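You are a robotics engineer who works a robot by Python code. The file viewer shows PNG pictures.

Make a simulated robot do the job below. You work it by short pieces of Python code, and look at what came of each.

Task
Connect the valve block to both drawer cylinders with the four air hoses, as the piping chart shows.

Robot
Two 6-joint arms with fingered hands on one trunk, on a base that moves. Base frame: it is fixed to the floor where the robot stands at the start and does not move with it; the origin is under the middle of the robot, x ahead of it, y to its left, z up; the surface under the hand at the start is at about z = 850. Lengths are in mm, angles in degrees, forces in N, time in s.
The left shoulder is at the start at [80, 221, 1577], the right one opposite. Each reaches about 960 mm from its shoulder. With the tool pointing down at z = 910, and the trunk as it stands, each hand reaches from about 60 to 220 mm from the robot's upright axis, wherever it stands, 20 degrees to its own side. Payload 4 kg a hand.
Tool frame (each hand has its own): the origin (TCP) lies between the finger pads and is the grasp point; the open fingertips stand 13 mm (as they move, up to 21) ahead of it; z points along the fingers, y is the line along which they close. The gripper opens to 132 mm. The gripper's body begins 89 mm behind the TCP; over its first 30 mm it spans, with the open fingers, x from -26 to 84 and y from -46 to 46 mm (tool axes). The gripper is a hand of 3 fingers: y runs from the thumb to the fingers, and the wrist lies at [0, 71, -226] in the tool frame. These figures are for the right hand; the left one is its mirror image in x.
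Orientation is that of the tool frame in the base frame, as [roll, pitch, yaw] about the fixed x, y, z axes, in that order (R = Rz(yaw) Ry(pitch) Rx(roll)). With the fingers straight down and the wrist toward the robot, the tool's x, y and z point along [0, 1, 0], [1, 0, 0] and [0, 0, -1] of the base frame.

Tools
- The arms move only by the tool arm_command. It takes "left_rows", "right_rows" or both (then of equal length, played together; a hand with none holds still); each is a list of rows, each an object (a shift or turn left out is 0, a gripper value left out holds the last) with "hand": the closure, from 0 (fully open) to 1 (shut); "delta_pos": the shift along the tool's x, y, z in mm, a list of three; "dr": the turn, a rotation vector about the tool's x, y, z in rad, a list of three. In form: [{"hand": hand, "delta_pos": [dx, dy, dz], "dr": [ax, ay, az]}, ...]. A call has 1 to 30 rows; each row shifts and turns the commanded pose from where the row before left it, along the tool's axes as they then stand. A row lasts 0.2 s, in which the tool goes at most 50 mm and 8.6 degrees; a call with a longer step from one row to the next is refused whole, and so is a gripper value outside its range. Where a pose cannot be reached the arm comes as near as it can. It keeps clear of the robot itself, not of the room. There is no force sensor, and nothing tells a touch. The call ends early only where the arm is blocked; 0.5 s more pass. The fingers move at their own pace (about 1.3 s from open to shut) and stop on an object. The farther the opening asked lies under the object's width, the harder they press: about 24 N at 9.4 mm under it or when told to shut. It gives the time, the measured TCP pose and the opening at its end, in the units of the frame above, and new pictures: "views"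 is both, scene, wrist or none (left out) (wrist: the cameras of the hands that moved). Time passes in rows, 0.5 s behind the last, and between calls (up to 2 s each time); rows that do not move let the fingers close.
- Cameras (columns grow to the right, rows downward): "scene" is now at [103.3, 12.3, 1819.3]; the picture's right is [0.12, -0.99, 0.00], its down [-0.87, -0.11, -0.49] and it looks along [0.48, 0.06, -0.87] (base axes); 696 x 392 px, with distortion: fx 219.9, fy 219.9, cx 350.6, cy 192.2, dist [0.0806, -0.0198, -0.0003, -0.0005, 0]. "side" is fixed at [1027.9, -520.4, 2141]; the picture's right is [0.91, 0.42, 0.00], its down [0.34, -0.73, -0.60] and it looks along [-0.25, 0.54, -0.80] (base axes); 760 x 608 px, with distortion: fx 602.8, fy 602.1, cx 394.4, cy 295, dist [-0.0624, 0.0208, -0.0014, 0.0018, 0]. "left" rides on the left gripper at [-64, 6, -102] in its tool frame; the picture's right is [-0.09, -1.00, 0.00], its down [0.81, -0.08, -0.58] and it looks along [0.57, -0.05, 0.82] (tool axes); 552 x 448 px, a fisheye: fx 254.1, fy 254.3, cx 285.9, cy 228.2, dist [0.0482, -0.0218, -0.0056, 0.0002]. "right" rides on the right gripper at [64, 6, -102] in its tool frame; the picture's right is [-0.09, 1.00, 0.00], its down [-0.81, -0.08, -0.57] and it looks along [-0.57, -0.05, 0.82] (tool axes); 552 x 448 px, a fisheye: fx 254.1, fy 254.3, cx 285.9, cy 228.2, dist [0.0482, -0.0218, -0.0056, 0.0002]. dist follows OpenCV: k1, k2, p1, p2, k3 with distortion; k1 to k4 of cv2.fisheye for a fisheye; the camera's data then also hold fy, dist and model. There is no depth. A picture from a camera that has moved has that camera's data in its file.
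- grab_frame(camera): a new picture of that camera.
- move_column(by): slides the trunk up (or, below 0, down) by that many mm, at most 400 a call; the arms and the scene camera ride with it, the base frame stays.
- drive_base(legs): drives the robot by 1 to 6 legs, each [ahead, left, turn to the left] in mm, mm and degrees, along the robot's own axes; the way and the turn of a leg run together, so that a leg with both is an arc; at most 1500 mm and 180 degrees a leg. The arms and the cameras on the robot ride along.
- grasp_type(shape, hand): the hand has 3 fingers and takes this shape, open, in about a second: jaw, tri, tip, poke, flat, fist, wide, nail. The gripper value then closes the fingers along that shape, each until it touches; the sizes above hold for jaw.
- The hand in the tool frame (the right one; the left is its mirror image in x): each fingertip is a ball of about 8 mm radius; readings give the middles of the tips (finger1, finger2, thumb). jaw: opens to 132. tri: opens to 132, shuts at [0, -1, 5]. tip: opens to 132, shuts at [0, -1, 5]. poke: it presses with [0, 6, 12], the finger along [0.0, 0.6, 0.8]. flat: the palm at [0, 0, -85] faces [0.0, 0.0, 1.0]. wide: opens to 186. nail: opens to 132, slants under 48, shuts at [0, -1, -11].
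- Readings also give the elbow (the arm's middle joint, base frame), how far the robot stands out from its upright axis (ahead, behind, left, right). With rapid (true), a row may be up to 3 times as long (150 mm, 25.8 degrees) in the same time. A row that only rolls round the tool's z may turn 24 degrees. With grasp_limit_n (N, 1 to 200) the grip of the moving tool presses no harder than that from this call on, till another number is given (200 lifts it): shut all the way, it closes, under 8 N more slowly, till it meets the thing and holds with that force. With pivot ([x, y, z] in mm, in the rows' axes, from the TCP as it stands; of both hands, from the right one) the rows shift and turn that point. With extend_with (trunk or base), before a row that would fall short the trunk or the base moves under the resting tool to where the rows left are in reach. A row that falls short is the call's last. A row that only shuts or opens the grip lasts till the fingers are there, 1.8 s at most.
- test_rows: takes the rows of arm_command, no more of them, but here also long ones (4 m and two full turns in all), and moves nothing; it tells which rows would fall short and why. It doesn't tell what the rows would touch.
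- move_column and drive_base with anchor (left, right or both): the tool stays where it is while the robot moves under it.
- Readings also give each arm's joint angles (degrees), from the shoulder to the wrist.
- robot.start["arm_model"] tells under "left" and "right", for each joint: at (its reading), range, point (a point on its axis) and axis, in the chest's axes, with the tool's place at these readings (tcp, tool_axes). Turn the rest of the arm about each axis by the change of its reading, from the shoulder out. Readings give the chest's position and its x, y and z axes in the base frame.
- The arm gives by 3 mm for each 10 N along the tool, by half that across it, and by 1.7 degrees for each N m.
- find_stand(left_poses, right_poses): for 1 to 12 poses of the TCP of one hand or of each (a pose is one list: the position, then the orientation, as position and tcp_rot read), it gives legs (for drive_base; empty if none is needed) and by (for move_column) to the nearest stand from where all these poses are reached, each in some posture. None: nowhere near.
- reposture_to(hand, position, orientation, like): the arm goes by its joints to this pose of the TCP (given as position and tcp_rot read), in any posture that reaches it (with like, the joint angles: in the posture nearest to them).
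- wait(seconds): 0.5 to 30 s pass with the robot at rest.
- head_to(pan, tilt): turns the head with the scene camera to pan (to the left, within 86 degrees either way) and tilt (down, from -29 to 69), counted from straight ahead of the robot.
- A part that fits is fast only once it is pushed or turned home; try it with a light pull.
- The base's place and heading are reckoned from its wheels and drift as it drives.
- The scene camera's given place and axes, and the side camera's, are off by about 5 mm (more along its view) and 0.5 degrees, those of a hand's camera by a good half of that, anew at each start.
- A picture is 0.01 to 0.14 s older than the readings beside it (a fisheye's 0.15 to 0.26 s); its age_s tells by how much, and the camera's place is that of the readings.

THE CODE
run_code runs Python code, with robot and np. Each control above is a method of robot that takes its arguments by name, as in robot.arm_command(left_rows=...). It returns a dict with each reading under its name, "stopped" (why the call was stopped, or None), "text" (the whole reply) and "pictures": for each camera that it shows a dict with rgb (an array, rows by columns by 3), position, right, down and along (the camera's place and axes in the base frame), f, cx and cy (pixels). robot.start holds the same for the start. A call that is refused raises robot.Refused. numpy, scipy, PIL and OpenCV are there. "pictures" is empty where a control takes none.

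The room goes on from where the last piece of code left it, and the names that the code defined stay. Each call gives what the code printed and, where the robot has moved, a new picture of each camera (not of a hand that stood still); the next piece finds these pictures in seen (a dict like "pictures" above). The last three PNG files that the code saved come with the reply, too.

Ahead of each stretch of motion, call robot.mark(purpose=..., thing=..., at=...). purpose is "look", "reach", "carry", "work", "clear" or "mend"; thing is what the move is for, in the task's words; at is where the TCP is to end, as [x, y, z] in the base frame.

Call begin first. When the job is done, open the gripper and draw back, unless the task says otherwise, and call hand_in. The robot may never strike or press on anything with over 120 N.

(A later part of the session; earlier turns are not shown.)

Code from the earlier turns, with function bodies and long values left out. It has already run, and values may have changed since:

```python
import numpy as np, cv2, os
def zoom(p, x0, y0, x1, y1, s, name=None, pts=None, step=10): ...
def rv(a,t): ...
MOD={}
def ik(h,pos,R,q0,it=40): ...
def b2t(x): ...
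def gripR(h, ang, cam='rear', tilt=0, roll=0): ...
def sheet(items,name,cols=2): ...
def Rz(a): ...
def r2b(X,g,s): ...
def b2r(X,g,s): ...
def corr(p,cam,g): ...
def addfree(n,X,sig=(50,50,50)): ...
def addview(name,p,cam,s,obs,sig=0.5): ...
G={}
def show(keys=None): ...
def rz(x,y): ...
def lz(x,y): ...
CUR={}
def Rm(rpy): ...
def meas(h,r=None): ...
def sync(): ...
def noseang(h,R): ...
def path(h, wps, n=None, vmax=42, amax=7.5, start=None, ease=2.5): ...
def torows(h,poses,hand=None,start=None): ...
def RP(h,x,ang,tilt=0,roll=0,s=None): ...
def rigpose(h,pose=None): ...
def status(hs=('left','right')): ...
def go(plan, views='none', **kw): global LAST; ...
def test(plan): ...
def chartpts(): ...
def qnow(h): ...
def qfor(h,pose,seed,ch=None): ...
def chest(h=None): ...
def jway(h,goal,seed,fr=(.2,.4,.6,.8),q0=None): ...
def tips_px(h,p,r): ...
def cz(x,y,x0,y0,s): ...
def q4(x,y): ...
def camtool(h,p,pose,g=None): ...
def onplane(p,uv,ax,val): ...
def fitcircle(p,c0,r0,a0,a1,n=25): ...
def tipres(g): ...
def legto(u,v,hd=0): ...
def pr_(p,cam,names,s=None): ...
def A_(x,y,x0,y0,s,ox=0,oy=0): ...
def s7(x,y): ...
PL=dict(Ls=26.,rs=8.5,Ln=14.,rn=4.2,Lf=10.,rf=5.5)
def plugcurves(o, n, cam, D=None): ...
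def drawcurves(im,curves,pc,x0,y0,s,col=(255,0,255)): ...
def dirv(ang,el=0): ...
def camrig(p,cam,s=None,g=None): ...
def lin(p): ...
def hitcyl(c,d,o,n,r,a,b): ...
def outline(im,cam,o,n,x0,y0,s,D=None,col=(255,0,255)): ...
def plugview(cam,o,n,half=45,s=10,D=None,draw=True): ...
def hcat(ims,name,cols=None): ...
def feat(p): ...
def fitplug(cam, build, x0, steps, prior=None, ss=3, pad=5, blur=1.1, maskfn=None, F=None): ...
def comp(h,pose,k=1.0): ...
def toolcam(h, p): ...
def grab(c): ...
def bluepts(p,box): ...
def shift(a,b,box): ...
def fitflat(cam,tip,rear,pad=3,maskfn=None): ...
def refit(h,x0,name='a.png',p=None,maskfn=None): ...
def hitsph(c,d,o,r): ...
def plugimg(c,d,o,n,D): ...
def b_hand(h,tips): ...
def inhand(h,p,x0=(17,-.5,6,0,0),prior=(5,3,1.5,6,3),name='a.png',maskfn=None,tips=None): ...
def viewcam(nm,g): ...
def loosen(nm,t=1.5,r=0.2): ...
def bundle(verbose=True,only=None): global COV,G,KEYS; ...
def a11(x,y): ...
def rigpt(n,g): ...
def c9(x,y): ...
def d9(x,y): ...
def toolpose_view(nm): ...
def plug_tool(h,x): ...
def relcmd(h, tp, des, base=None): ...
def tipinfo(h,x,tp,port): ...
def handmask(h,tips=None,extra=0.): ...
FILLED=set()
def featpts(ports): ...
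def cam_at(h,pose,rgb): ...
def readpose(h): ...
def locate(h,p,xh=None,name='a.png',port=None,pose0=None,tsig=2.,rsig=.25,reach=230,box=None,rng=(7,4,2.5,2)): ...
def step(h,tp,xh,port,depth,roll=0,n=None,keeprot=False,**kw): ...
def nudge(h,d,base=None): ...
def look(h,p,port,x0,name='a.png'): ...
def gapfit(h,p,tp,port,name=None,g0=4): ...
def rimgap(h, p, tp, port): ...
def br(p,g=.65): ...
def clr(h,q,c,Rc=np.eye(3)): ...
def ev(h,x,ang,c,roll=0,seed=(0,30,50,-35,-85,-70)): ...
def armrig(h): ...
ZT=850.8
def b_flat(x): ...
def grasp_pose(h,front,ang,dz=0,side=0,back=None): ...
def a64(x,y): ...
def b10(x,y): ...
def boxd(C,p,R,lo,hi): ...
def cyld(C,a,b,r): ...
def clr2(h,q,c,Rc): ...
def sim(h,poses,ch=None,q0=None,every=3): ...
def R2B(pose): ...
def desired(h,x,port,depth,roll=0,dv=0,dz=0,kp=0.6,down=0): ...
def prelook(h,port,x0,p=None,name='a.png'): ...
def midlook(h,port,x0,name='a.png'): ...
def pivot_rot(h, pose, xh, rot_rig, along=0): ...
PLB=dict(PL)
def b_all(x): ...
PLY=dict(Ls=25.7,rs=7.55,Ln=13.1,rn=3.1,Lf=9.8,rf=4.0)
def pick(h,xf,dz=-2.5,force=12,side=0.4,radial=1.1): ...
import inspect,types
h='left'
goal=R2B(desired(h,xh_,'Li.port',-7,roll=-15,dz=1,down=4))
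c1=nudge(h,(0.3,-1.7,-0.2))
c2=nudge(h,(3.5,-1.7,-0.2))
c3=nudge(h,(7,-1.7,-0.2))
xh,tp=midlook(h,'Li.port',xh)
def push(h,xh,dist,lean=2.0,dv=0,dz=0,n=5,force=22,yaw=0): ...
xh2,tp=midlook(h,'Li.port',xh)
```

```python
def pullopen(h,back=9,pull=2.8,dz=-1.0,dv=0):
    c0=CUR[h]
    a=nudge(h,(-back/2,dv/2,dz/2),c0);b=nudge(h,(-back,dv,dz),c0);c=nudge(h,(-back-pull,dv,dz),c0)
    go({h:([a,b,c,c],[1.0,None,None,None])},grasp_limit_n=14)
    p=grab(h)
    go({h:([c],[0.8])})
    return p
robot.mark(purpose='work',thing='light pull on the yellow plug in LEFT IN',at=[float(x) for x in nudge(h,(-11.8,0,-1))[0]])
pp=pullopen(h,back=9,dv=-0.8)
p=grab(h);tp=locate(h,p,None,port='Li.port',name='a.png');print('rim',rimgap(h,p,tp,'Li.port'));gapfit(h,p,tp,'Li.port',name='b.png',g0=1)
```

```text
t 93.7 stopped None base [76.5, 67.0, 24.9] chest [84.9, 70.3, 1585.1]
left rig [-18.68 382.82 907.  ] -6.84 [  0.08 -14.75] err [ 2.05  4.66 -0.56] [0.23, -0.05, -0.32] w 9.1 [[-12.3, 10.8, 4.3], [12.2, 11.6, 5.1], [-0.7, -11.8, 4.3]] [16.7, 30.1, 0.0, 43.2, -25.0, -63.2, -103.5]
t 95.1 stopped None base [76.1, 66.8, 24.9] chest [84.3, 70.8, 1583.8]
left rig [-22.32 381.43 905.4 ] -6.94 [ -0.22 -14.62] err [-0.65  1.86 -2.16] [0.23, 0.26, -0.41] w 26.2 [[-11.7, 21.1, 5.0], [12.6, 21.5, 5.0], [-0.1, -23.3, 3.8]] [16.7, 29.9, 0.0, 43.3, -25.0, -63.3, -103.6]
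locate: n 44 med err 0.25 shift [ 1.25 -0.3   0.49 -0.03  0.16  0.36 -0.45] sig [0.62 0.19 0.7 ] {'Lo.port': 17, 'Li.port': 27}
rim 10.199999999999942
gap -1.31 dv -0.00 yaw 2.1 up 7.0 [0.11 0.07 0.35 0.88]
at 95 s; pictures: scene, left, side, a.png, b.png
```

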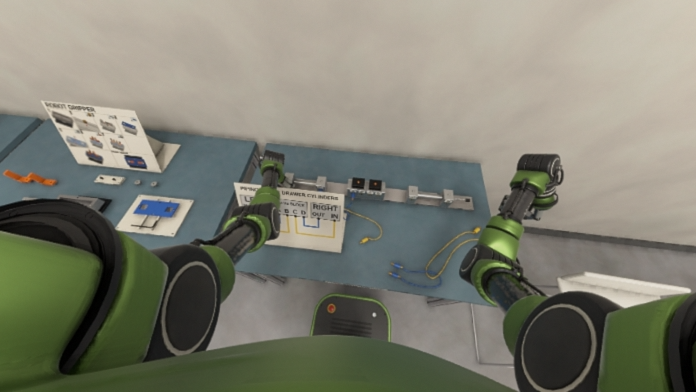

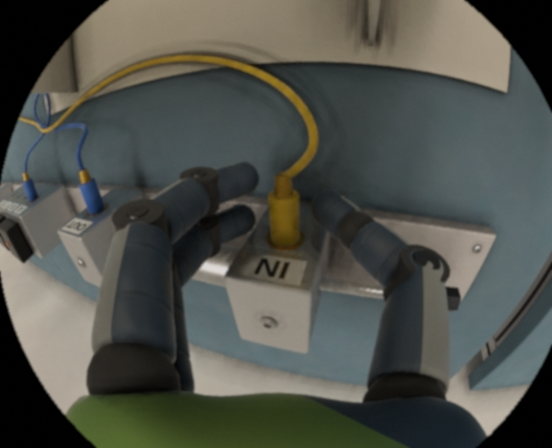

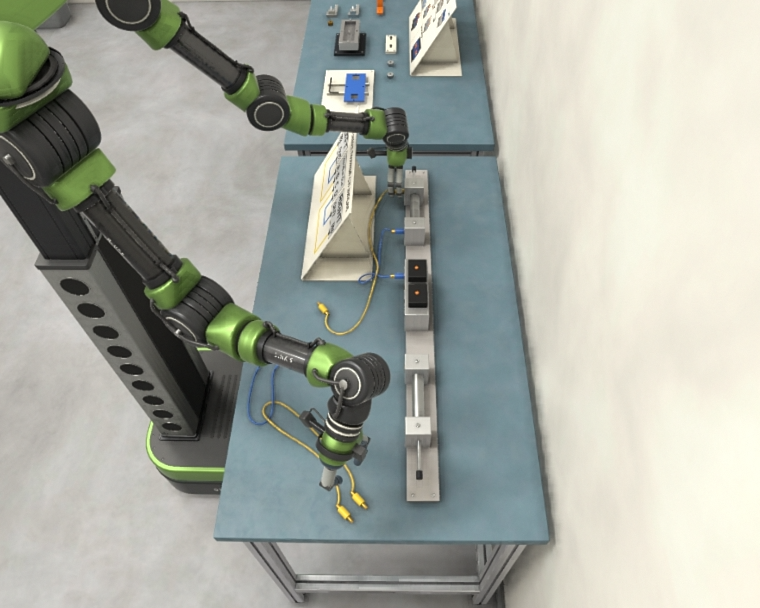

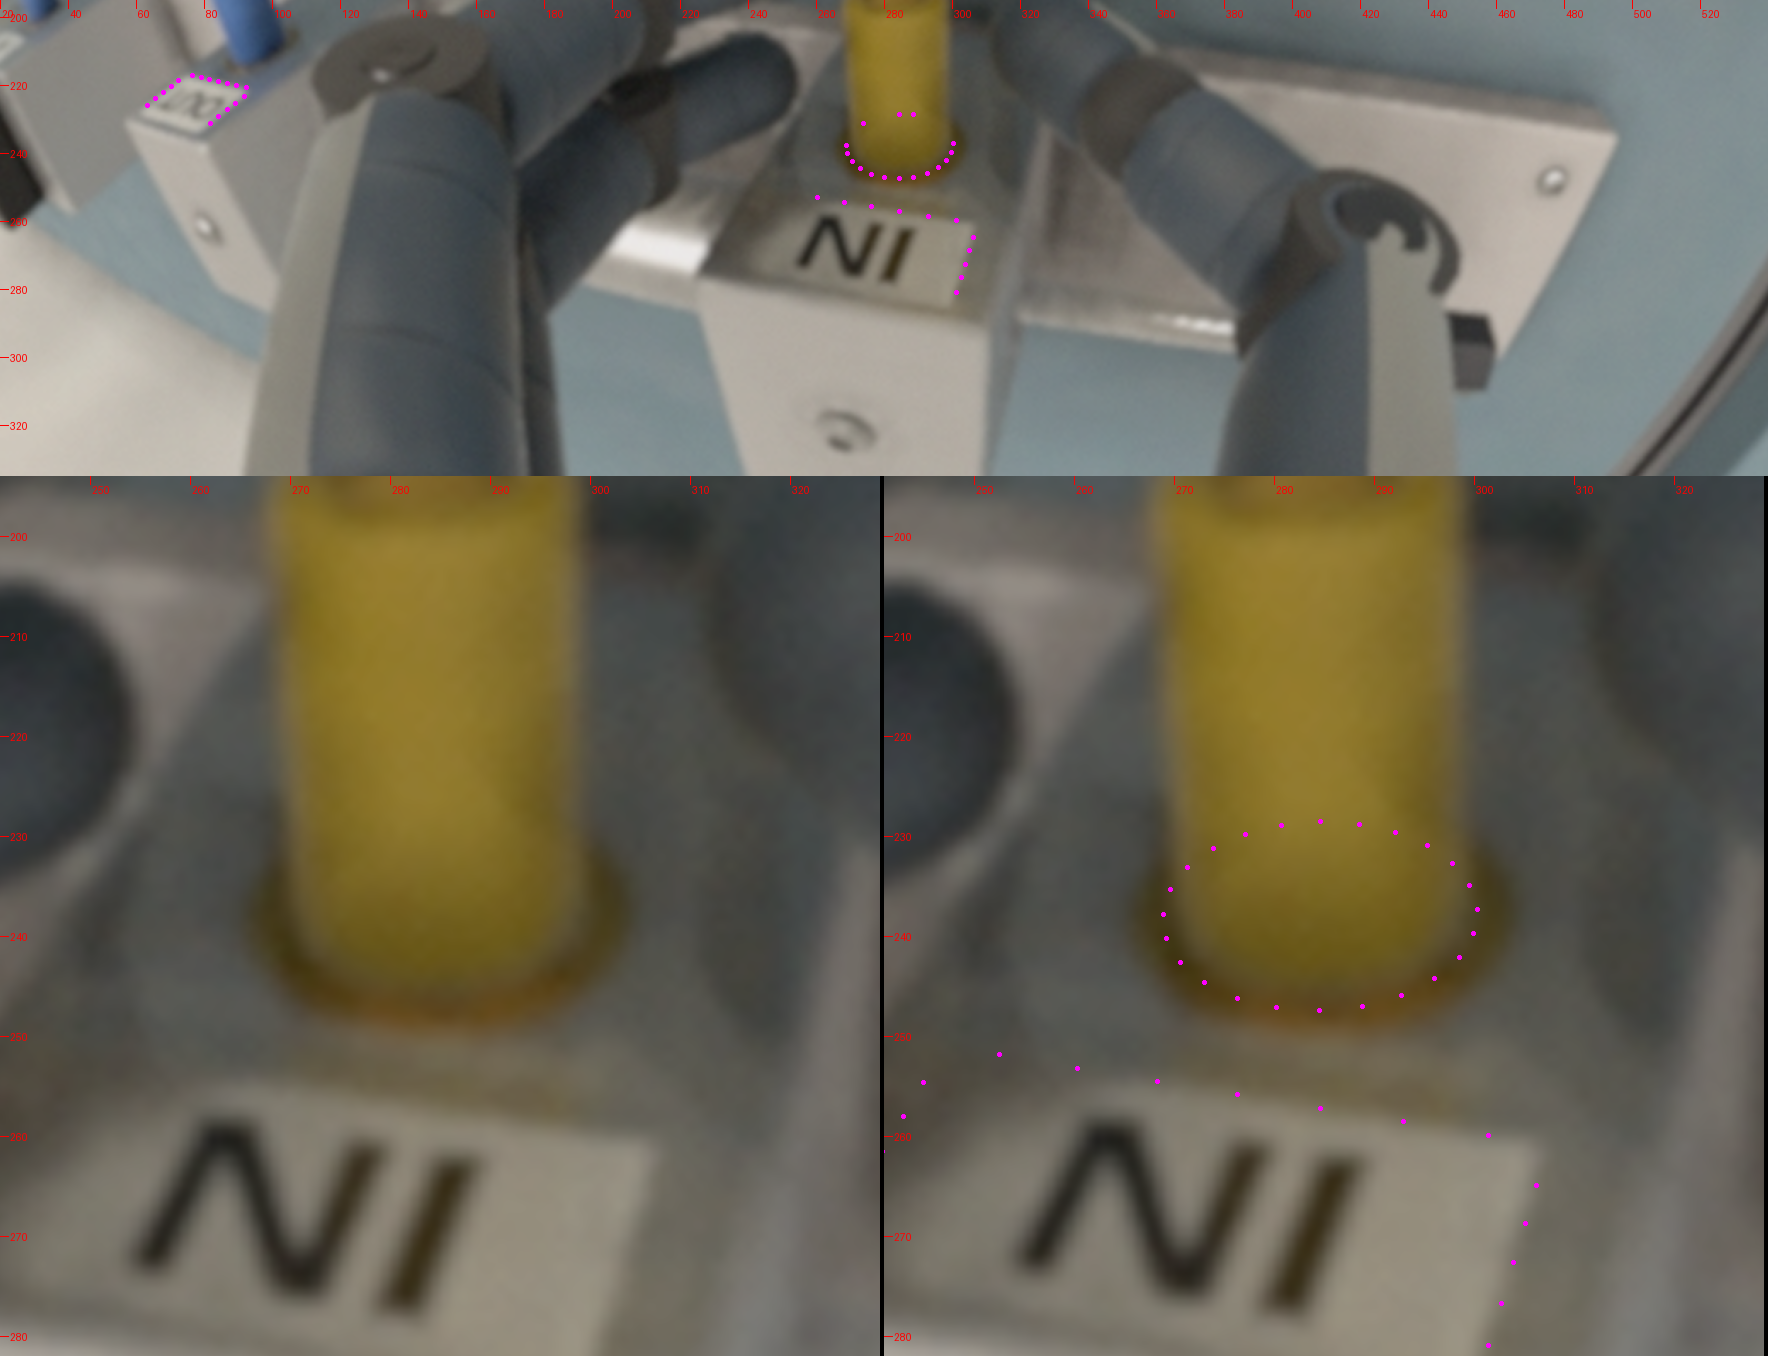

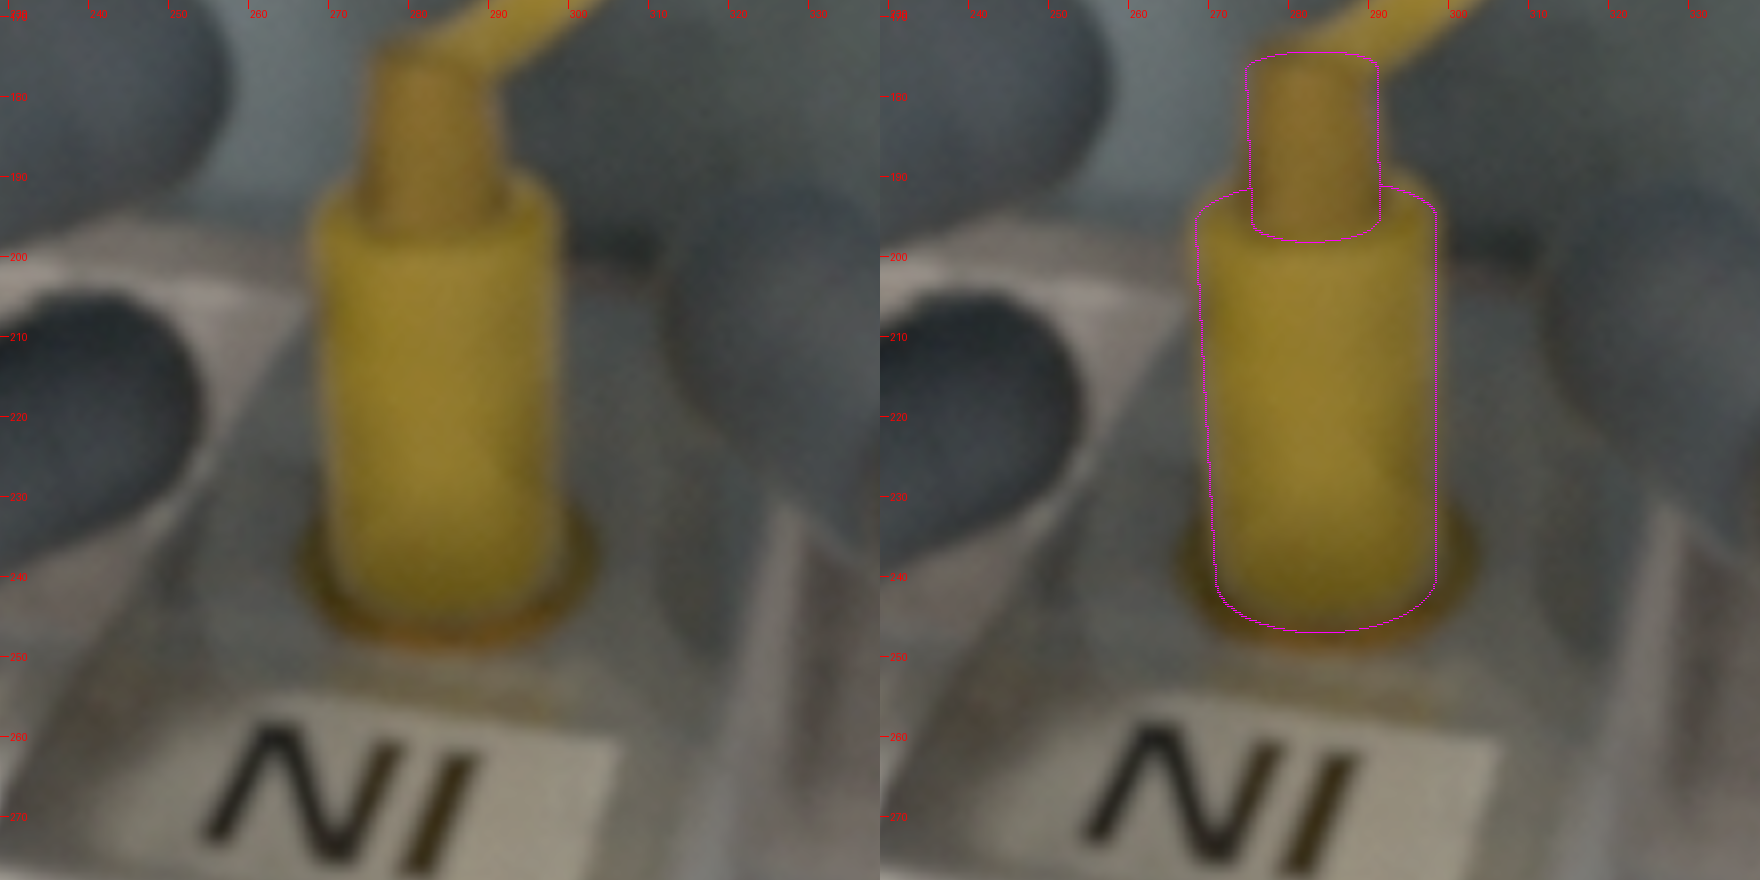

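```python
FILLED.add('Li.port')
ps=grab('side');pc=grab('scene')
hcat([zoom(ps,300,285,360,345,14,step=10),zoom(ps,310,478,380,538,14,step=10)],'a.png')
hcat([zoom(pc,345,215,395,265,16,step=10),zoom(pc,380,245,430,295,16,step=10)],'b.png')
pr=grab('right');zoom(pr,0,0,552,448,2.6,step=50).save('c.png')
```

```text
at 95 s; pictures: a.png, b.png, c.png
```

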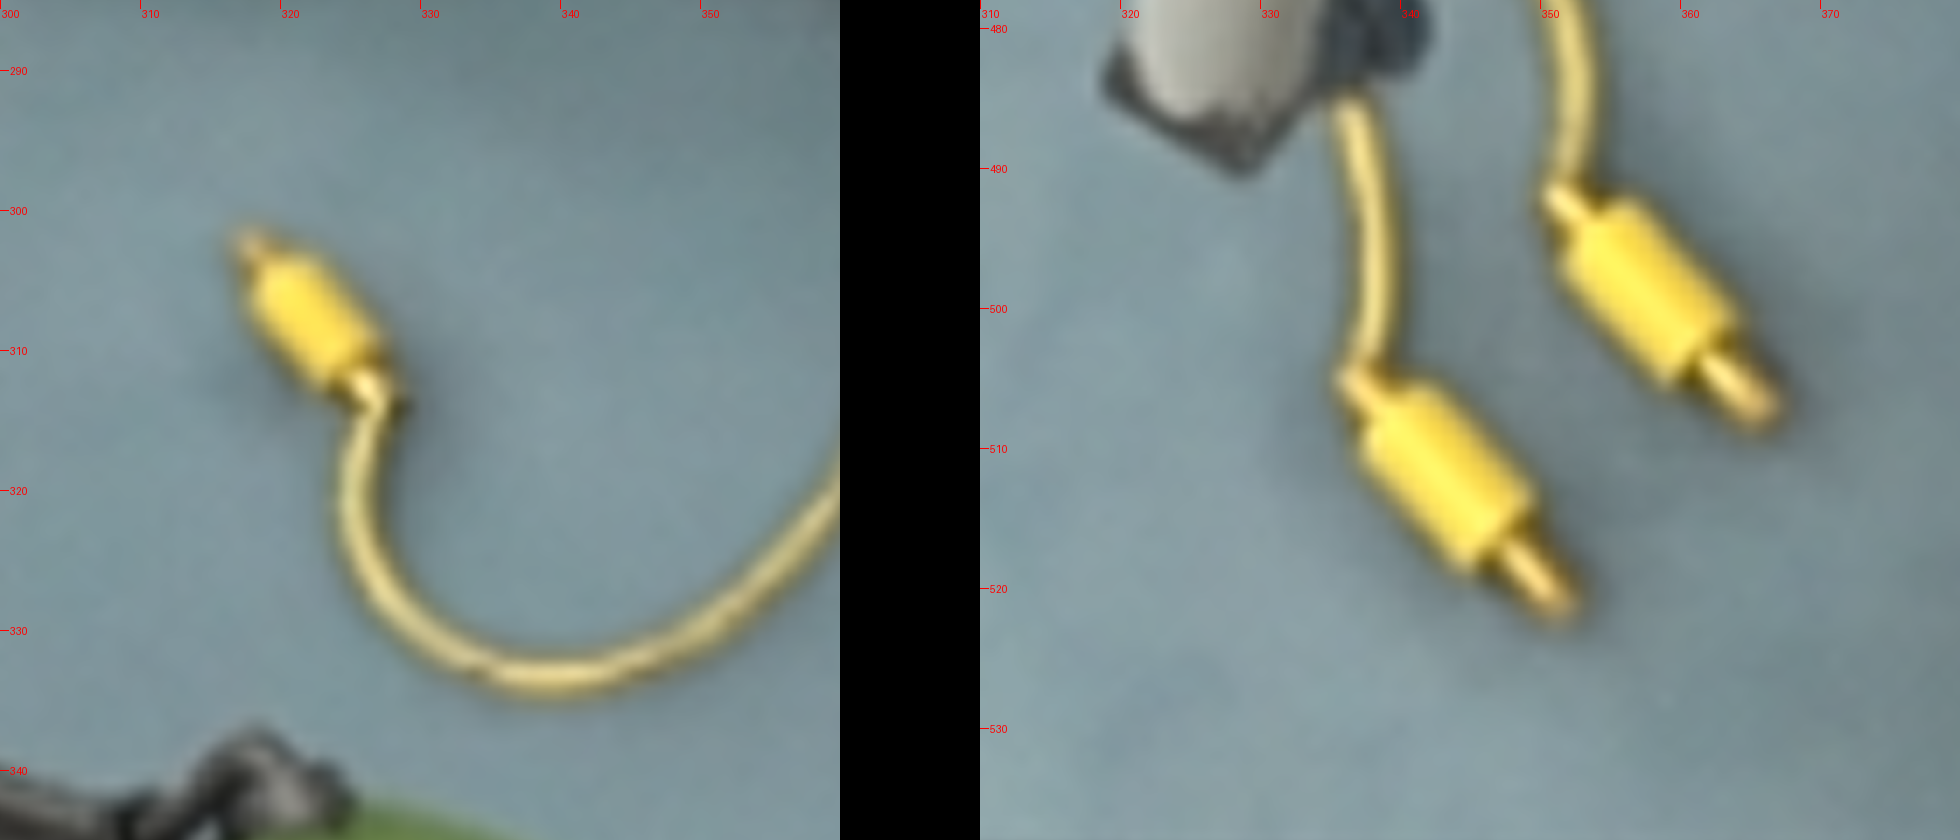

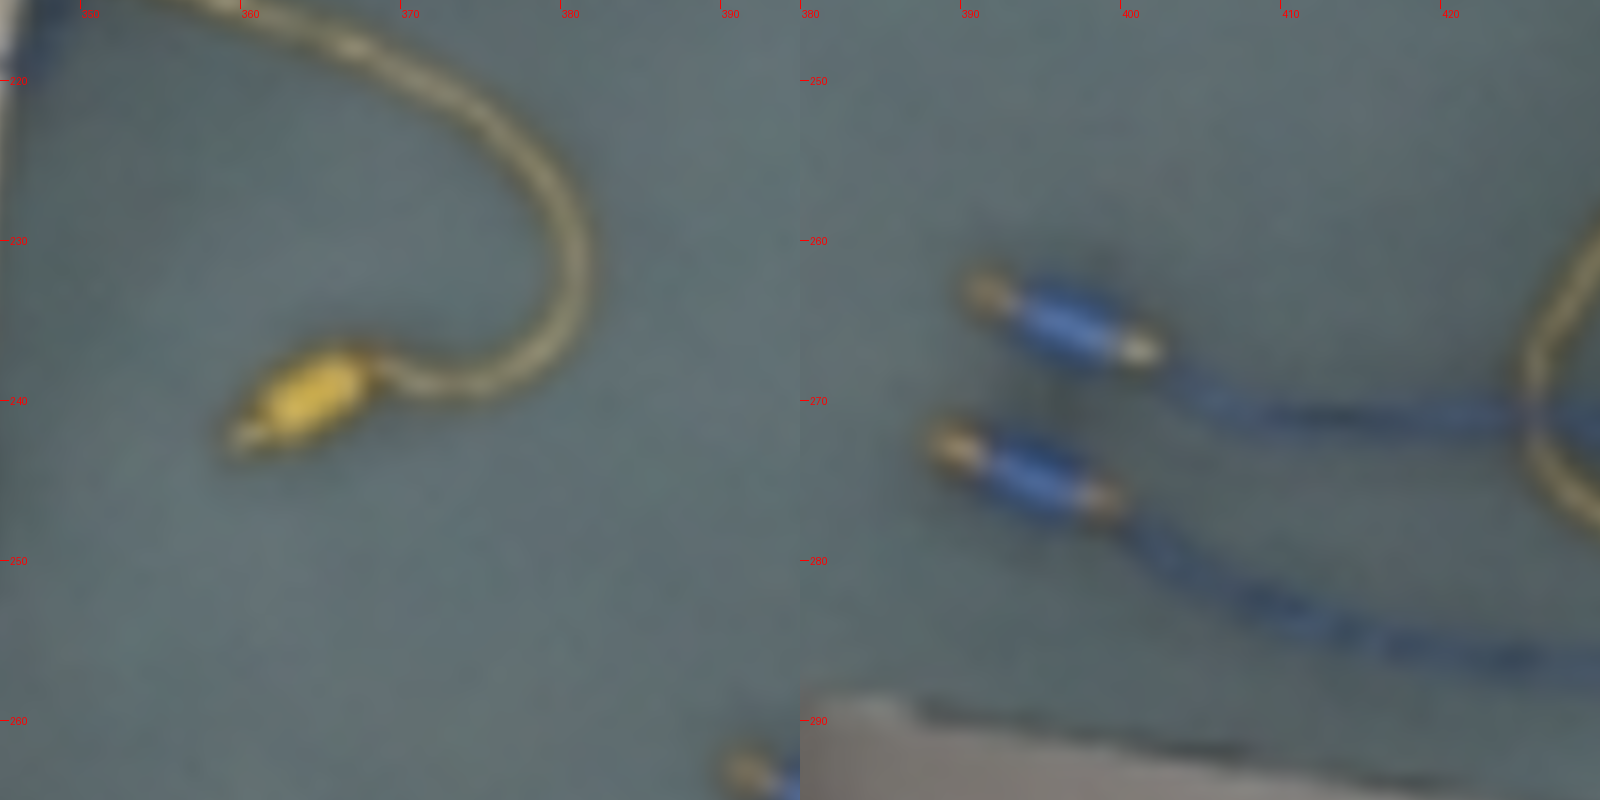

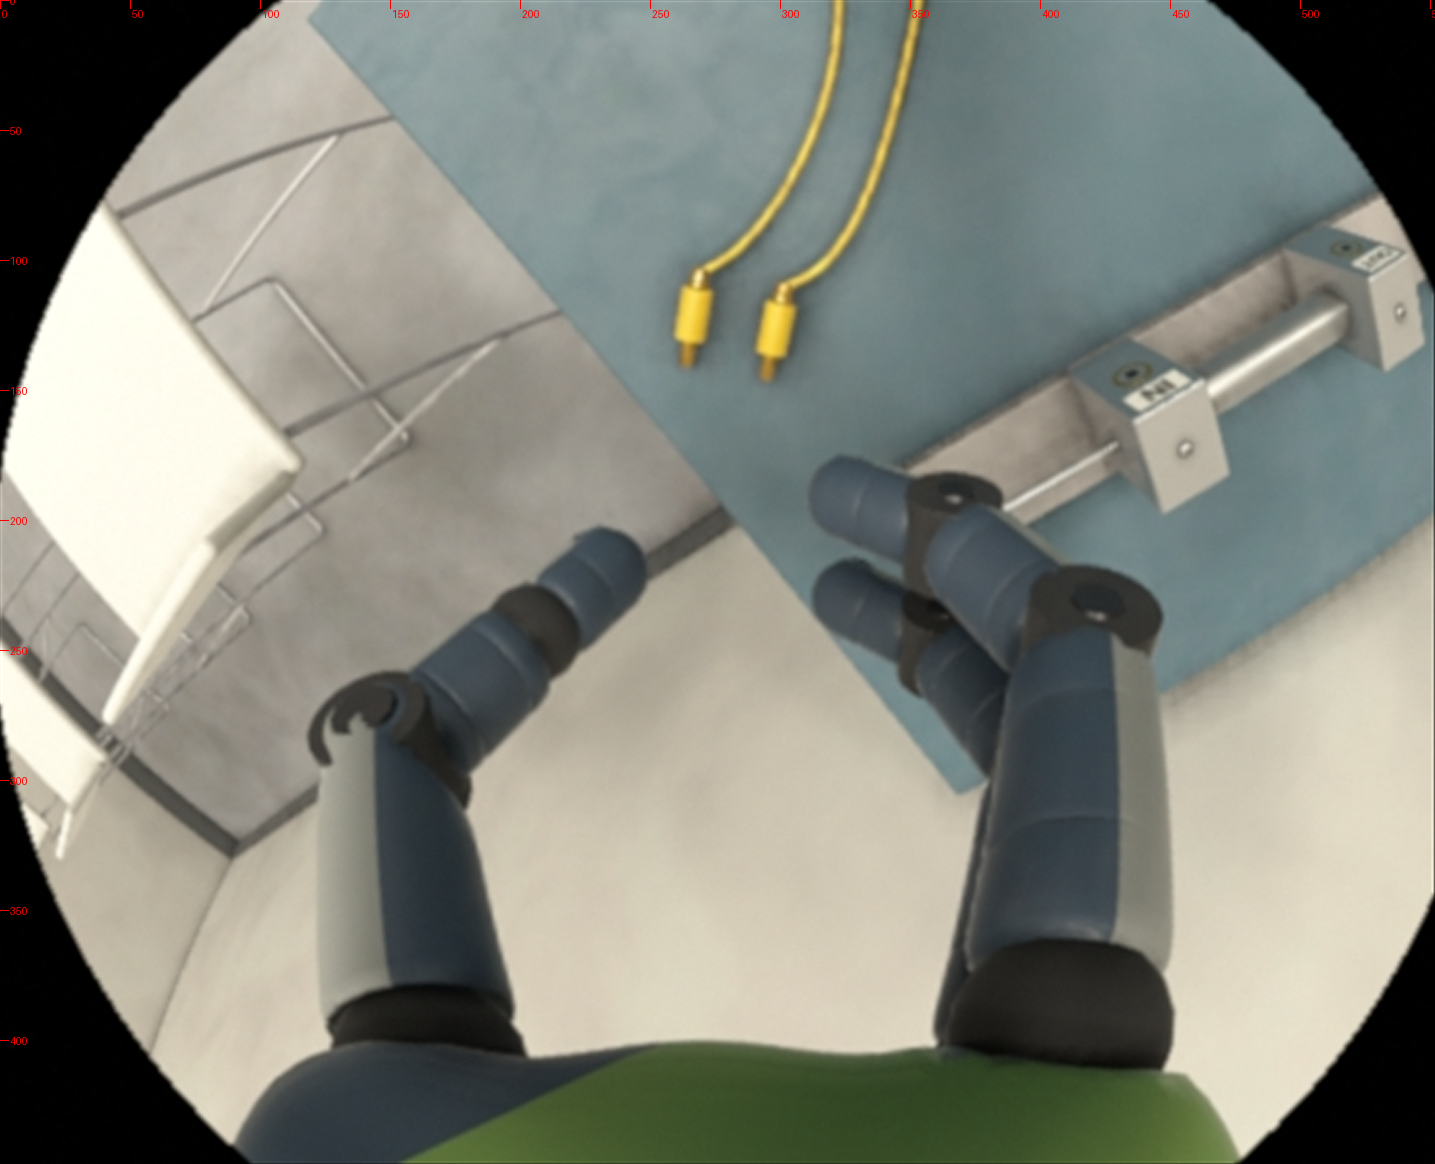

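```python
cs=camrig(ps,'side',0);cc=camrig(pc,'scene');cr=camrig(pr,'right')
Y1B=fitflat(cs,(317.3,302),(327,313.5));print('y1b side',Y1B,'scene',fitflat(cc,(359,243),(369.5,237.5)))
Y2A=fitflat(cs,(366.5,508),(350.5,491));Y2B=fitflat(cs,(352,522),(336,504))
print('y2a',Y2A,fitflat(cr,(294.5,146),(301.5,109)),'y2b',Y2B,fitflat(cr,(264,142),(269,103)))
PL.update(PLB);B2A=fitflat(cc,(390.5,262.8),(402.5,267.2));B2B=fitflat(cc,(388.3,272.2),(400,276.5));PL.update(PLY);print('b2a',B2A,'b2b',B2B)
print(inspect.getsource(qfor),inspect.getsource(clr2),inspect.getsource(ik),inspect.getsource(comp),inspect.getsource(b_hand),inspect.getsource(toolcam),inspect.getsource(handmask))
print(MOD['right'])
```

```text
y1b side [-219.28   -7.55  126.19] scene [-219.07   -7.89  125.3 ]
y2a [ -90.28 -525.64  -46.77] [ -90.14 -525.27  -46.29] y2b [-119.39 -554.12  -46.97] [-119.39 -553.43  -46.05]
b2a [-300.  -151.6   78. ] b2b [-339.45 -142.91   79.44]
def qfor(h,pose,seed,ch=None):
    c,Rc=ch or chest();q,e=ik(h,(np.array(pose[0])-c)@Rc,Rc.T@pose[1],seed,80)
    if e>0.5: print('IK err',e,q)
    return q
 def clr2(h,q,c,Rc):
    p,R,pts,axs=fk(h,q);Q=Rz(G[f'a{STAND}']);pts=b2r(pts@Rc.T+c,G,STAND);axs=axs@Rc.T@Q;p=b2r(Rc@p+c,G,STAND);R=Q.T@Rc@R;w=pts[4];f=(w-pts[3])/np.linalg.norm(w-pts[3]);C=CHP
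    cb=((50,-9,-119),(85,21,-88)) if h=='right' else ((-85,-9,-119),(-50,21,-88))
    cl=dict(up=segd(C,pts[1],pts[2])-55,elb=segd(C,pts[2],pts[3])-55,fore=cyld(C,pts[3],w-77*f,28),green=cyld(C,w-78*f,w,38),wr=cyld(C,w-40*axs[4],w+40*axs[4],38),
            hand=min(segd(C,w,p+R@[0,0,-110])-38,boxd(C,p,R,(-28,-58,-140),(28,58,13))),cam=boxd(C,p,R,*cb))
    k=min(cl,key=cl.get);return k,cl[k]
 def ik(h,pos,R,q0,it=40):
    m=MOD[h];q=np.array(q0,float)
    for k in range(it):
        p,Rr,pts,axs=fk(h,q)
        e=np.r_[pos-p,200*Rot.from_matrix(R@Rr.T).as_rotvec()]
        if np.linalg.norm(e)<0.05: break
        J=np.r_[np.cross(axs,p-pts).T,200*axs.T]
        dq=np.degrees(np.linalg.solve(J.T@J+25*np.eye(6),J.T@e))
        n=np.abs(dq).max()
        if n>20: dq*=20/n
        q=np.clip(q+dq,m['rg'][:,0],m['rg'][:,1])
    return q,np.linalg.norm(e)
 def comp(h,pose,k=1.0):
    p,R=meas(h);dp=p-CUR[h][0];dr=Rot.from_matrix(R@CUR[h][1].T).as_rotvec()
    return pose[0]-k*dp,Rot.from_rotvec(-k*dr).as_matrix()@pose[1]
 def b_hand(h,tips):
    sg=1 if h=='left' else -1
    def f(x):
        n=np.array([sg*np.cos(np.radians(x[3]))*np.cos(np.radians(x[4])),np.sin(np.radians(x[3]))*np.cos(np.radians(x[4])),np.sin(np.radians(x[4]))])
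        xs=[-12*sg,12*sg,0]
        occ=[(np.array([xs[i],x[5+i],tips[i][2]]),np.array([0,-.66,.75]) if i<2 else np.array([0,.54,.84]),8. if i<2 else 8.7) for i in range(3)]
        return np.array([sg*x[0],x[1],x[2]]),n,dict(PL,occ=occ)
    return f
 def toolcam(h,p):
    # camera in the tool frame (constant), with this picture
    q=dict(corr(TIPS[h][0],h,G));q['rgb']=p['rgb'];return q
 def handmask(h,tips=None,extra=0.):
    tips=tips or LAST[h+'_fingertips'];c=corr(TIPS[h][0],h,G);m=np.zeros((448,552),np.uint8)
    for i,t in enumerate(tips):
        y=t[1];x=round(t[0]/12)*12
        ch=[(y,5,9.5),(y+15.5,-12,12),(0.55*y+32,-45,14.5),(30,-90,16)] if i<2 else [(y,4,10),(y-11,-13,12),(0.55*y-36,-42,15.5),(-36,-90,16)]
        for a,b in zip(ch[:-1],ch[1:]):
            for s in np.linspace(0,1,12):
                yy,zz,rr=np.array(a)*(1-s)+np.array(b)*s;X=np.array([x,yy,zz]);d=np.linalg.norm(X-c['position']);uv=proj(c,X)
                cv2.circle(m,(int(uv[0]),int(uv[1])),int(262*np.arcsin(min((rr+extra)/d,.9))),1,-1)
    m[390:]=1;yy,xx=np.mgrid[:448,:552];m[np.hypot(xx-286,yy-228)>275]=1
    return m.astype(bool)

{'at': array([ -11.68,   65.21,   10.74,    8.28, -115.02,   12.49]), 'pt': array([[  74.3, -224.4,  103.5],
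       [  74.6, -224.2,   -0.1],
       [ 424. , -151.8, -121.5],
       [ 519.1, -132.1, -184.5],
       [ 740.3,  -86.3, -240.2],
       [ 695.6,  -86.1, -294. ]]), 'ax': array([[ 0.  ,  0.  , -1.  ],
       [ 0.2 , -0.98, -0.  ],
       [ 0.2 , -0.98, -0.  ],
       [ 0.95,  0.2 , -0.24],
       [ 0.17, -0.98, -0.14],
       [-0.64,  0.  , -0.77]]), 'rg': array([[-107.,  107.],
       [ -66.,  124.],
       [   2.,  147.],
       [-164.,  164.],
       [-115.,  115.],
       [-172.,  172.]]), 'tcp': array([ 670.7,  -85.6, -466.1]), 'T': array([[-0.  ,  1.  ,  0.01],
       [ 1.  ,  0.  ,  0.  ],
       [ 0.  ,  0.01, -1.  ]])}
at 95 s; pictures: none, as the robot has not moved
```

```python
h='right';BACK=18.5
xr=np.array([17.6,-1.0,5.8,-5.5,0])
c,Rc=chest(h);print(c,Rc)
keys={'y1b':grasp_pose(h,Y1B[:2],Y1B[2]),'y1b+32':grasp_pose(h,Y1B[:2],Y1B[2],dz=32),'B':R2B(desired(h,xr,'B',20,roll=15)),'B-7':R2B(desired(h,xr,'B',-7,roll=15)),
 'y2a':grasp_pose(h,Y2A[:2],Y2A[2]),'y2b':grasp_pose(h,Y2B[:2],Y2B[2]),'C':R2B(desired(h,xr,'C',20,roll=15)),'Ri':R2B(desired(h,xr,'Ri.port',20,roll=0)),'Ro':R2B(desired(h,xr,'Ro.port',20,roll=0)),
 'b2a':grasp_pose(h,B2A[:2],B2A[2]),'b2b':grasp_pose(h,B2B[:2],B2B[2]),'b2b+50':grasp_pose(h,B2B[:2],B2B[2],dz=50),'b2a+50':grasp_pose(h,B2A[:2],B2A[2],dz=50)}
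for dzc in(0,-40,-75,-110):
    print('trunk',dzc);cc_=c+[0,0,dzc]
    for k,ps_ in keys.items():
        best=None
        for seed in([25,30,60,-38,-95,-70],[-30,30,50,20,-80,-150],[-30,30,50,20,-80,100],[0,30,50,0,-80,0],[0,30,50,0,-80,150]):
            q,e=ik(h,(ps_[0]-cc_)@Rc,Rc.T@ps_[1],seed,80)
            if best is None or e<best[1]-.1: best=(q,e)
        kk,d=clr2(h,best[0],cc_,Rc);print('  ',k,best[0].round(0),'err %.1f'%best[1],kk,round(d))
```

```text
[  87.26   73.4  1584.18] [[ 0.91 -0.42  0.  ]
 [ 0.42  0.91  0.  ]
 [-0.    0.    1.  ]]
trunk 0
   y1b [-30.  -6.  83.   7. -37. 170.] err 0.0 hand 48
   y1b+32 [-30.  -8.  90.   6. -42. 171.] err 0.0 hand 47
   B [-26.  52.   2. -26. -64. -56.] err 12.9 wr 78
   B-7 [-27.  37.  30. -24. -77. -61.] err 0.0 wr 58
   y2a [ 26.  37.  23. -37. -79. -56.] err 17.6 elb 423
   y2b [ 30.  45.   6. -41. -70. -52.] err 8.5 elb 457
   C [-22.  42.  22. -26. -72. -63.] err 0.0 wr 101
   Ri [  9.  30.  41. -43. -66. -89.] err 0.0 elb 329
   Ro [ -8.  30.  42. -41. -78. -76.] err 0.0 wr 203
   b2a [ -22.  -26.   98.  -33.  -42. -127.] err 0.0 hand 222
   b2b [ -30.  -31.  101.  -37.  -44. -118.] err 0.0 hand 221
   b2b+50 [ -30.  -33.  111.  -33.  -50. -124.] err 0.0 hand 225
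   b2a+50 [ -22.  -29.  109.  -29.  -49. -133.] err 0.0 hand 226
trunk -40
   y1b [-30.  -8.  91.   6. -44. 171.] err 0.0 hand 48
   y1b+32 [-30.  -9.  98.   5. -49. 172.] err 0.0 hand 47
   B [-26.  39.  34. -24. -82. -64.] err 0.0 green 72
   B-7 [-27.  32.  47. -24. -88. -65.] err 0.0 wr 55
   y2a [ 26.  35.  32. -37. -85. -60.] err 0.0 elb 416
   y2b [ 30.  31.  39. -38. -85. -65.] err 0.0 elb 431
   C [-22.  34.  43. -25. -84. -69.] err 0.0 wr 98
   Ri [  9.  26.  54. -41. -74. -95.] err 0.0 elb 323
   Ro [ -8.  26.  55. -40. -85. -82.] err 0.0 wr 203
   b2a [ -22.  -28.  107.  -29.  -48. -132.] err 0.0 hand 222
   b2b [ -30.  -33.  109.  -34.  -49. -123.] err 0.0 hand 221
   b2b+50 [ -30.  -35.  119.  -31.  -56. -128.] err 0.0 hand 225
   b2a+50 [ -22.  -30.  116.  -26.  -55. -136.] err 0.0 hand 226
trunk -75
   y1b [-30.  -9.  98.   5. -50. 172.] err 0.0 hand 48
   y1b+32 [-30.  -9. 104.   5. -55. 172.] err 1.6 hand 47
   B [-26.  36.  47. -24. -90. -68.] err 0.0 green 67
   B-7 [-27.  30.  56. -24. -94. -68.] err 0.0 wr 53
   y2a [ 26.  30.  47. -37. -93. -66.] err 0.0 elb 405
   y2b [ 30.  27.  52. -38. -92. -70.] err 0.0 elb 420
   C [-22.  32.  53. -24. -91. -72.] err 0.0 green 96
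   Ri [   9.   25.   63.  -39.  -79. -100.] err 0.0 elb 318
   Ro [ -8.  25.  63. -40. -90. -87.] err 0.0 wr 202
   b2a [ -22.  -30.  114.  -27.  -53. -135.] err 0.0 hand 222
   b2b [ -30.  -35.  116.  -32.  -54. -127.] err 0.0 hand 221
   b2b+50 [ -30.  -36.  125.  -29.  -60. -131.] err 0.0 hand 225
   b2a+50 [ -22.  -31.  123.  -25.  -60. -139.] err 0.0 hand 226
trunk -110
   y1b [-30.  -9. 104.   5. -55. 172.] err 1.8 hand 48
   y1b+32 [-30.  -9. 110.   4. -61. 172.] err 3.8 hand 46
   B [-26.  34.  55. -24. -97. -71.] err 0.0 green 64
   B-7 [ -27.   29.   64.  -24. -100.  -71.] err 0.0 wr 52
   y2a [ 26.  28.  57. -38. -99. -70.] err 0.0 elb 397
   y2b [ 30.  26.  61. -38. -98. -74.] err 0.0 elb 410
   C [-22.  31.  61. -25. -97. -75.] err 0.0 green 94
   Ri [   9.   24.   70.  -39.  -84. -104.] err 0.0 elb 314
   Ro [ -8.  24.  70. -40. -95. -91.] err 0.0 wr 202
   b2a [ -22.  -31.  120.  -26.  -57. -138.] err 0.0 hand 222
   b2b [ -30.  -36.  123.  -30.  -58. -130.] err 0.0 hand 221
   b2b+50 [ -30.  -36.  131.  -28.  -65. -134.] err 0.0 hand 225
   b2a+50 [ -22.  -31.  129.  -24.  -65. -142.] err 0.0 hand 226
at 95 s; pictures: none, as the robot has not moved
```

```python
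hl='left';pl0,Rl0=CUR[hl];up=-Rl0[:,2]
wl=[(pl0+up*25+Rz(G['a2'])@[-2,0,0],Rl0),(pl0+up*70+Rz(G['a2'])@[0,0,0],Rl0),RP(hl,(-12,410,1080),-7,2,-12),RP(hl,(-25,420,1215),-7,12,-10)]
pll=path(hl,wl,vmax=36,ease=2.5);print(len(pll));ql=sim(hl,pll,every=2)
cl_,Rcl=chest(hl);print('after lowering',clr2(hl,ql,cl_+[0,0,-70],Rcl))
h='right'
hang=Y1B[2]+5.5
def gpose(h,X,dz=0,side=0,back=None,dyaw=0):
    # hand turned by dyaw against the plug, about the grasp point
    R=gripR(h,X[2]+dyaw);x=np.array([X[0],X[1],ZT+14+dz])-(BACK if back is None else back)*dirv(X[2])+side*R[:,1]
    return RP(h,x,X[2]+dyaw)
g0=gpose(h,Y1B,dz=32+70,dyaw=5)
wr=[RP(h,(-150,-420,1070),-80),RP(h,(-195,-250,1040),-135),RP(h,(-212,-90,1000),-190),g0]
plr=path(h,wr,vmax=36,amax=8.2,ease=2);print(len(plr));qr=sim(h,plr,every=2)
n=len(plr);pll2=pll+[pll[-1]]*(n-len(pll))
test({'left':(pll2,),'right':(plr,)})
```

```text
11
0 [-24. 382. 918.] [  17.   29.   48.  -24.  -66. -105.] err 0.0 chart green 28
2 [-23. 398. 974.] [  18.   27.   61.  -22.  -76. -111.] err 0.0 chart cam 26
4 [ -15.  407. 1043.] [  18.   27.   71.  -23.  -85. -115.] err 0.0 chart cam 32
6 [ -12.  412. 1112.] [  19.   27.   82.  -24.  -93. -118.] err 0.0 chart hand 81
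8 [ -19.  417. 1181.] [  20.   27.   94.  -23.  -99. -121.] err 0.0 chart hand 98
10 [ -25.  420. 1215.] [  21.   28.  100.  -22. -103. -122.] err 0.0 chart hand 114
after lowering ('hand', np.float64(75.62854560588951))
26
0 [-113. -527. 1077.] [  27.   24.   80.  -41. -104.  -95.] err 0.0 chart elb 429
2 [-124. -496. 1076.] [  25.   23.   81.  -41. -115.  -82.] err 2.9 chart elb 420
3 [-131. -478. 1075.] [  24.   22.   82.  -40. -115.  -75.] err 34.4 chart elb 414
4 [-137. -459. 1073.] [  23.   22.   84.  -38. -115.  -66.] err 66.9 chart elb 408
5 [-144. -439. 1072.] [  22.   21.   86.  -35. -115.  -58.] err 100.5 chart elb 402
6 [-151. -418. 1070.] [  20.   20.   89.  -30. -115.  -48.] err 135.0 chart elb 395
7 [-158. -396. 1067.] [  19.   18.   93.  -24. -115.  -36.] err 169.7 chart elb 389
8 [-165. -371. 1064.] [  18.   16.   98.  -15. -115.  -21.] err 200.9 chart elb 385
9 [-172. -345. 1059.] [  17.   14.  102.   -3. -115.   -5.] err 218.9 chart cam 379
10 [-180. -319. 1054.] [  17.   11.  104.    9. -115.   13.] err 212.8 chart cam 362
11 [-186. -292. 1049.] [  16.    9.  103.   20. -115.   29.] err 186.0 chart hand 338
12 [-192. -267. 1043.] [  14.    6.  103.   28. -115.   43.] err 149.6 chart hand 298
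13 [-196. -242. 1038.] [  11.    4.  103.   33. -115.   55.] err 110.0 chart hand 264
14 [-200. -217. 1033.] [   8.    1.  104.   37. -115.   65.] err 68.8 chart hand 232
15 [-204. -191. 1027.] [   5.   -1.  105.   40. -115.   75.] err 27.1 chart hand 205
16 [-207. -165. 1021.] [   1.   -3.  106.   41. -112.   84.] err 0.0 chart hand 183
18 [-211. -118. 1009.] [ -6.  -7. 108.  40. -96. 100.] err 0.0 chart hand 140
20 [-212.  -80.  996.] [-14.  -9. 108.  35. -79. 118.] err 0.0 chart hand 100
22 [-211.  -49.  983.] [-21. -10. 106.  26. -65. 138.] err 0.0 chart hand 66
24 [-209.  -26.  969.] [-28.  -9. 104.  12. -56. 160.] err 0.0 chart hand 47
25 [-208.  -22.  967.] [-29.  -9. 103.  10. -55. 165.] err 0.0 chart hand 44
right hand would fall short: row 4, 5, 6, 7, 8, 9, 10, 11, 12, 13, 14, 15, 16, 17, 18, 19, 20, 21, 22, 23, 24, 25 (row 4: joint 5 at its end (1 is at the shoulder); short by 20.0 mm and 8.0 degrees; another posture of the arm reaches the last pose; with extend_with the robot looks for a place from which the rows are in reach)
left fingertips at the last pose, as now bent (base frame): [[440.0, 685.0, 1211.0], [462.0, 693.0, 1215.0], [438.0, 730.0, 1206.0]]
right fingertips at the last pose, as now bent (base frame): [[468.0, 201.0, 962.0], [446.0, 211.0, 962.0], [477.0, 251.0, 963.0]]
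at 95 s; pictures: scene, side
```

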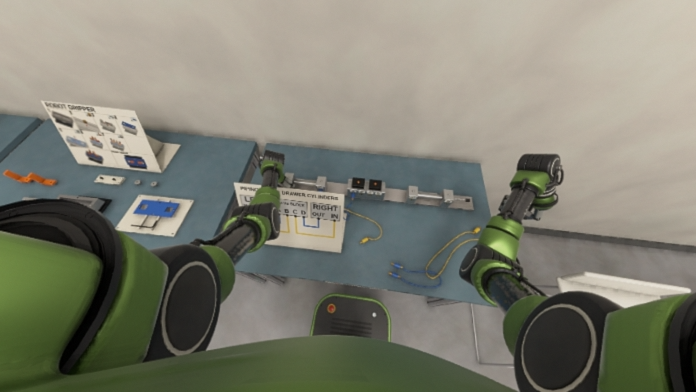

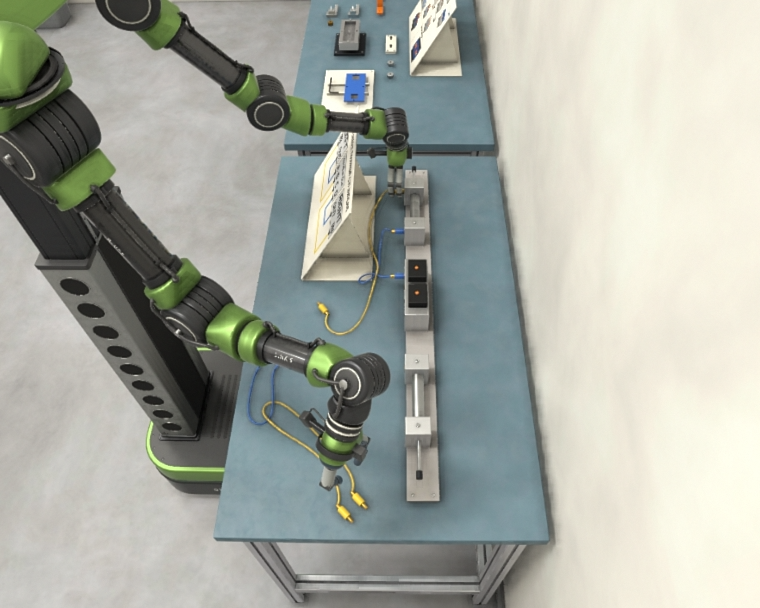

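```python
DZC=55
g0=gpose(h,Y1B,dz=32+DZC,dyaw=5)
wr=jway(h,g0,[-29,-9,103,10,-55,165],fr=np.linspace(0,1,11)[1:-1])
plr=path(h,wr,vmax=40,amax=8.3,ease=2);print(len(plr));qr=sim(h,plr,every=2)
n=len(plr);pll2=pll+[pll[-1]]*(n-len(pll))
test({'left':(pll2,),'right':(plr,)})
for p_,R_ in plr[::3]: print(rigpose(h,(p_,R_)))
c,Rc=chest(h);ch2=(c+[0,0,-DZC],Rc)
gs=gpose(h,Y1B,dyaw=5);qs=qfor(h,gs,qr,ch2);print(qs)
goal=R2B(desired(h,xr,'B',-7,roll=15,dz=1))
wc=[RP(h,(-208,-24,890),134,0,0),RP(h,(-222,-80,925),185,0,8),RP(h,(-195,-140,935),240,0,18),RP(h,(-140,-130,940),295,0,20),RP(h,(-85,-50,945),340,0,17),RP(h,(-52,10,935),362,0,15),goal]
plc=path(h,wc,vmax=36,amax=8.4,ease=1.5,start=gs);print(len(plc));sim(h,plc,ch=ch2,q0=qs,every=2)
```

```text
31
0 [-101. -527. 1075.] [  27.   24.   80.  -40. -102.  -94.] err 0.0 chart elb 427
2 [ -55. -500. 1064.] [ 23.  22.  81. -37. -98. -76.] err 0.0 chart elb 408
4 [ -13. -469. 1062.] [ 19.  20.  83. -33. -95. -57.] err 0.0 chart elb 387
6 [  17. -436. 1063.] [ 15.  17.  84. -29. -91. -38.] err 0.0 chart elb 367
8 [  37. -404. 1068.] [ 11.  14.  86. -26. -88. -20.] err 0.0 chart elb 351
10 [  45. -374. 1072.] [  7.  12.  87. -22. -84.  -1.] err 0.0 chart green 337
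12 [  44. -345. 1072.] [  3.  10.  89. -18. -81.  17.] err 0.0 chart wr 309
14 [  32. -317. 1067.] [ -1.   8.  90. -15. -77.  35.] err 0.0 chart wr 278
16 [  13. -289. 1055.] [ -5.   5.  92. -12. -74.  53.] err 0.0 chart wr 247
18 [ -11. -258. 1039.] [ -9.   3.  93.  -8. -71.  70.] err 0.0 chart hand 214
20 [ -40. -224. 1019.] [-12.   1.  94.  -5. -67.  88.] err 0.0 chart hand 179
22 [ -73. -186.  998.] [-16.  -1.  95.  -1. -64. 105.] err 0.0 chart hand 143
24 [-108. -144.  978.] [-20.  -3.  97.   2. -61. 122.] err 0.0 chart hand 106
26 [-146.  -99.  963.] [-23.  -6.  98.   5. -57. 138.] err 0.0 chart hand 77
28 [-185.  -52.  954.] [-27.  -7.  99.   8. -55. 154.] err 0.0 chart hand 59
30 [-208.  -22.  952.] [-29.  -9. 100.  10. -52. 164.] err 0.0 chart hand 44
Traceback (most recent call last):
  File "code86", line 6, in <module>
    test({'left':(pll2,),'right':(plr,)})
    ~~~~^^^^^^^^^^^^^^^^^^^^^^^^^^^^^^^^^
  File "code8", line 69, in test
    r=robot.test_rows(**{h+'_rows':torows(h,*v) for h,v in plan.items()});print(r['text'])
Refused: the rows must be a list of 1 to 30 entries
at 95 s; pictures: none, as the robot has not moved
```

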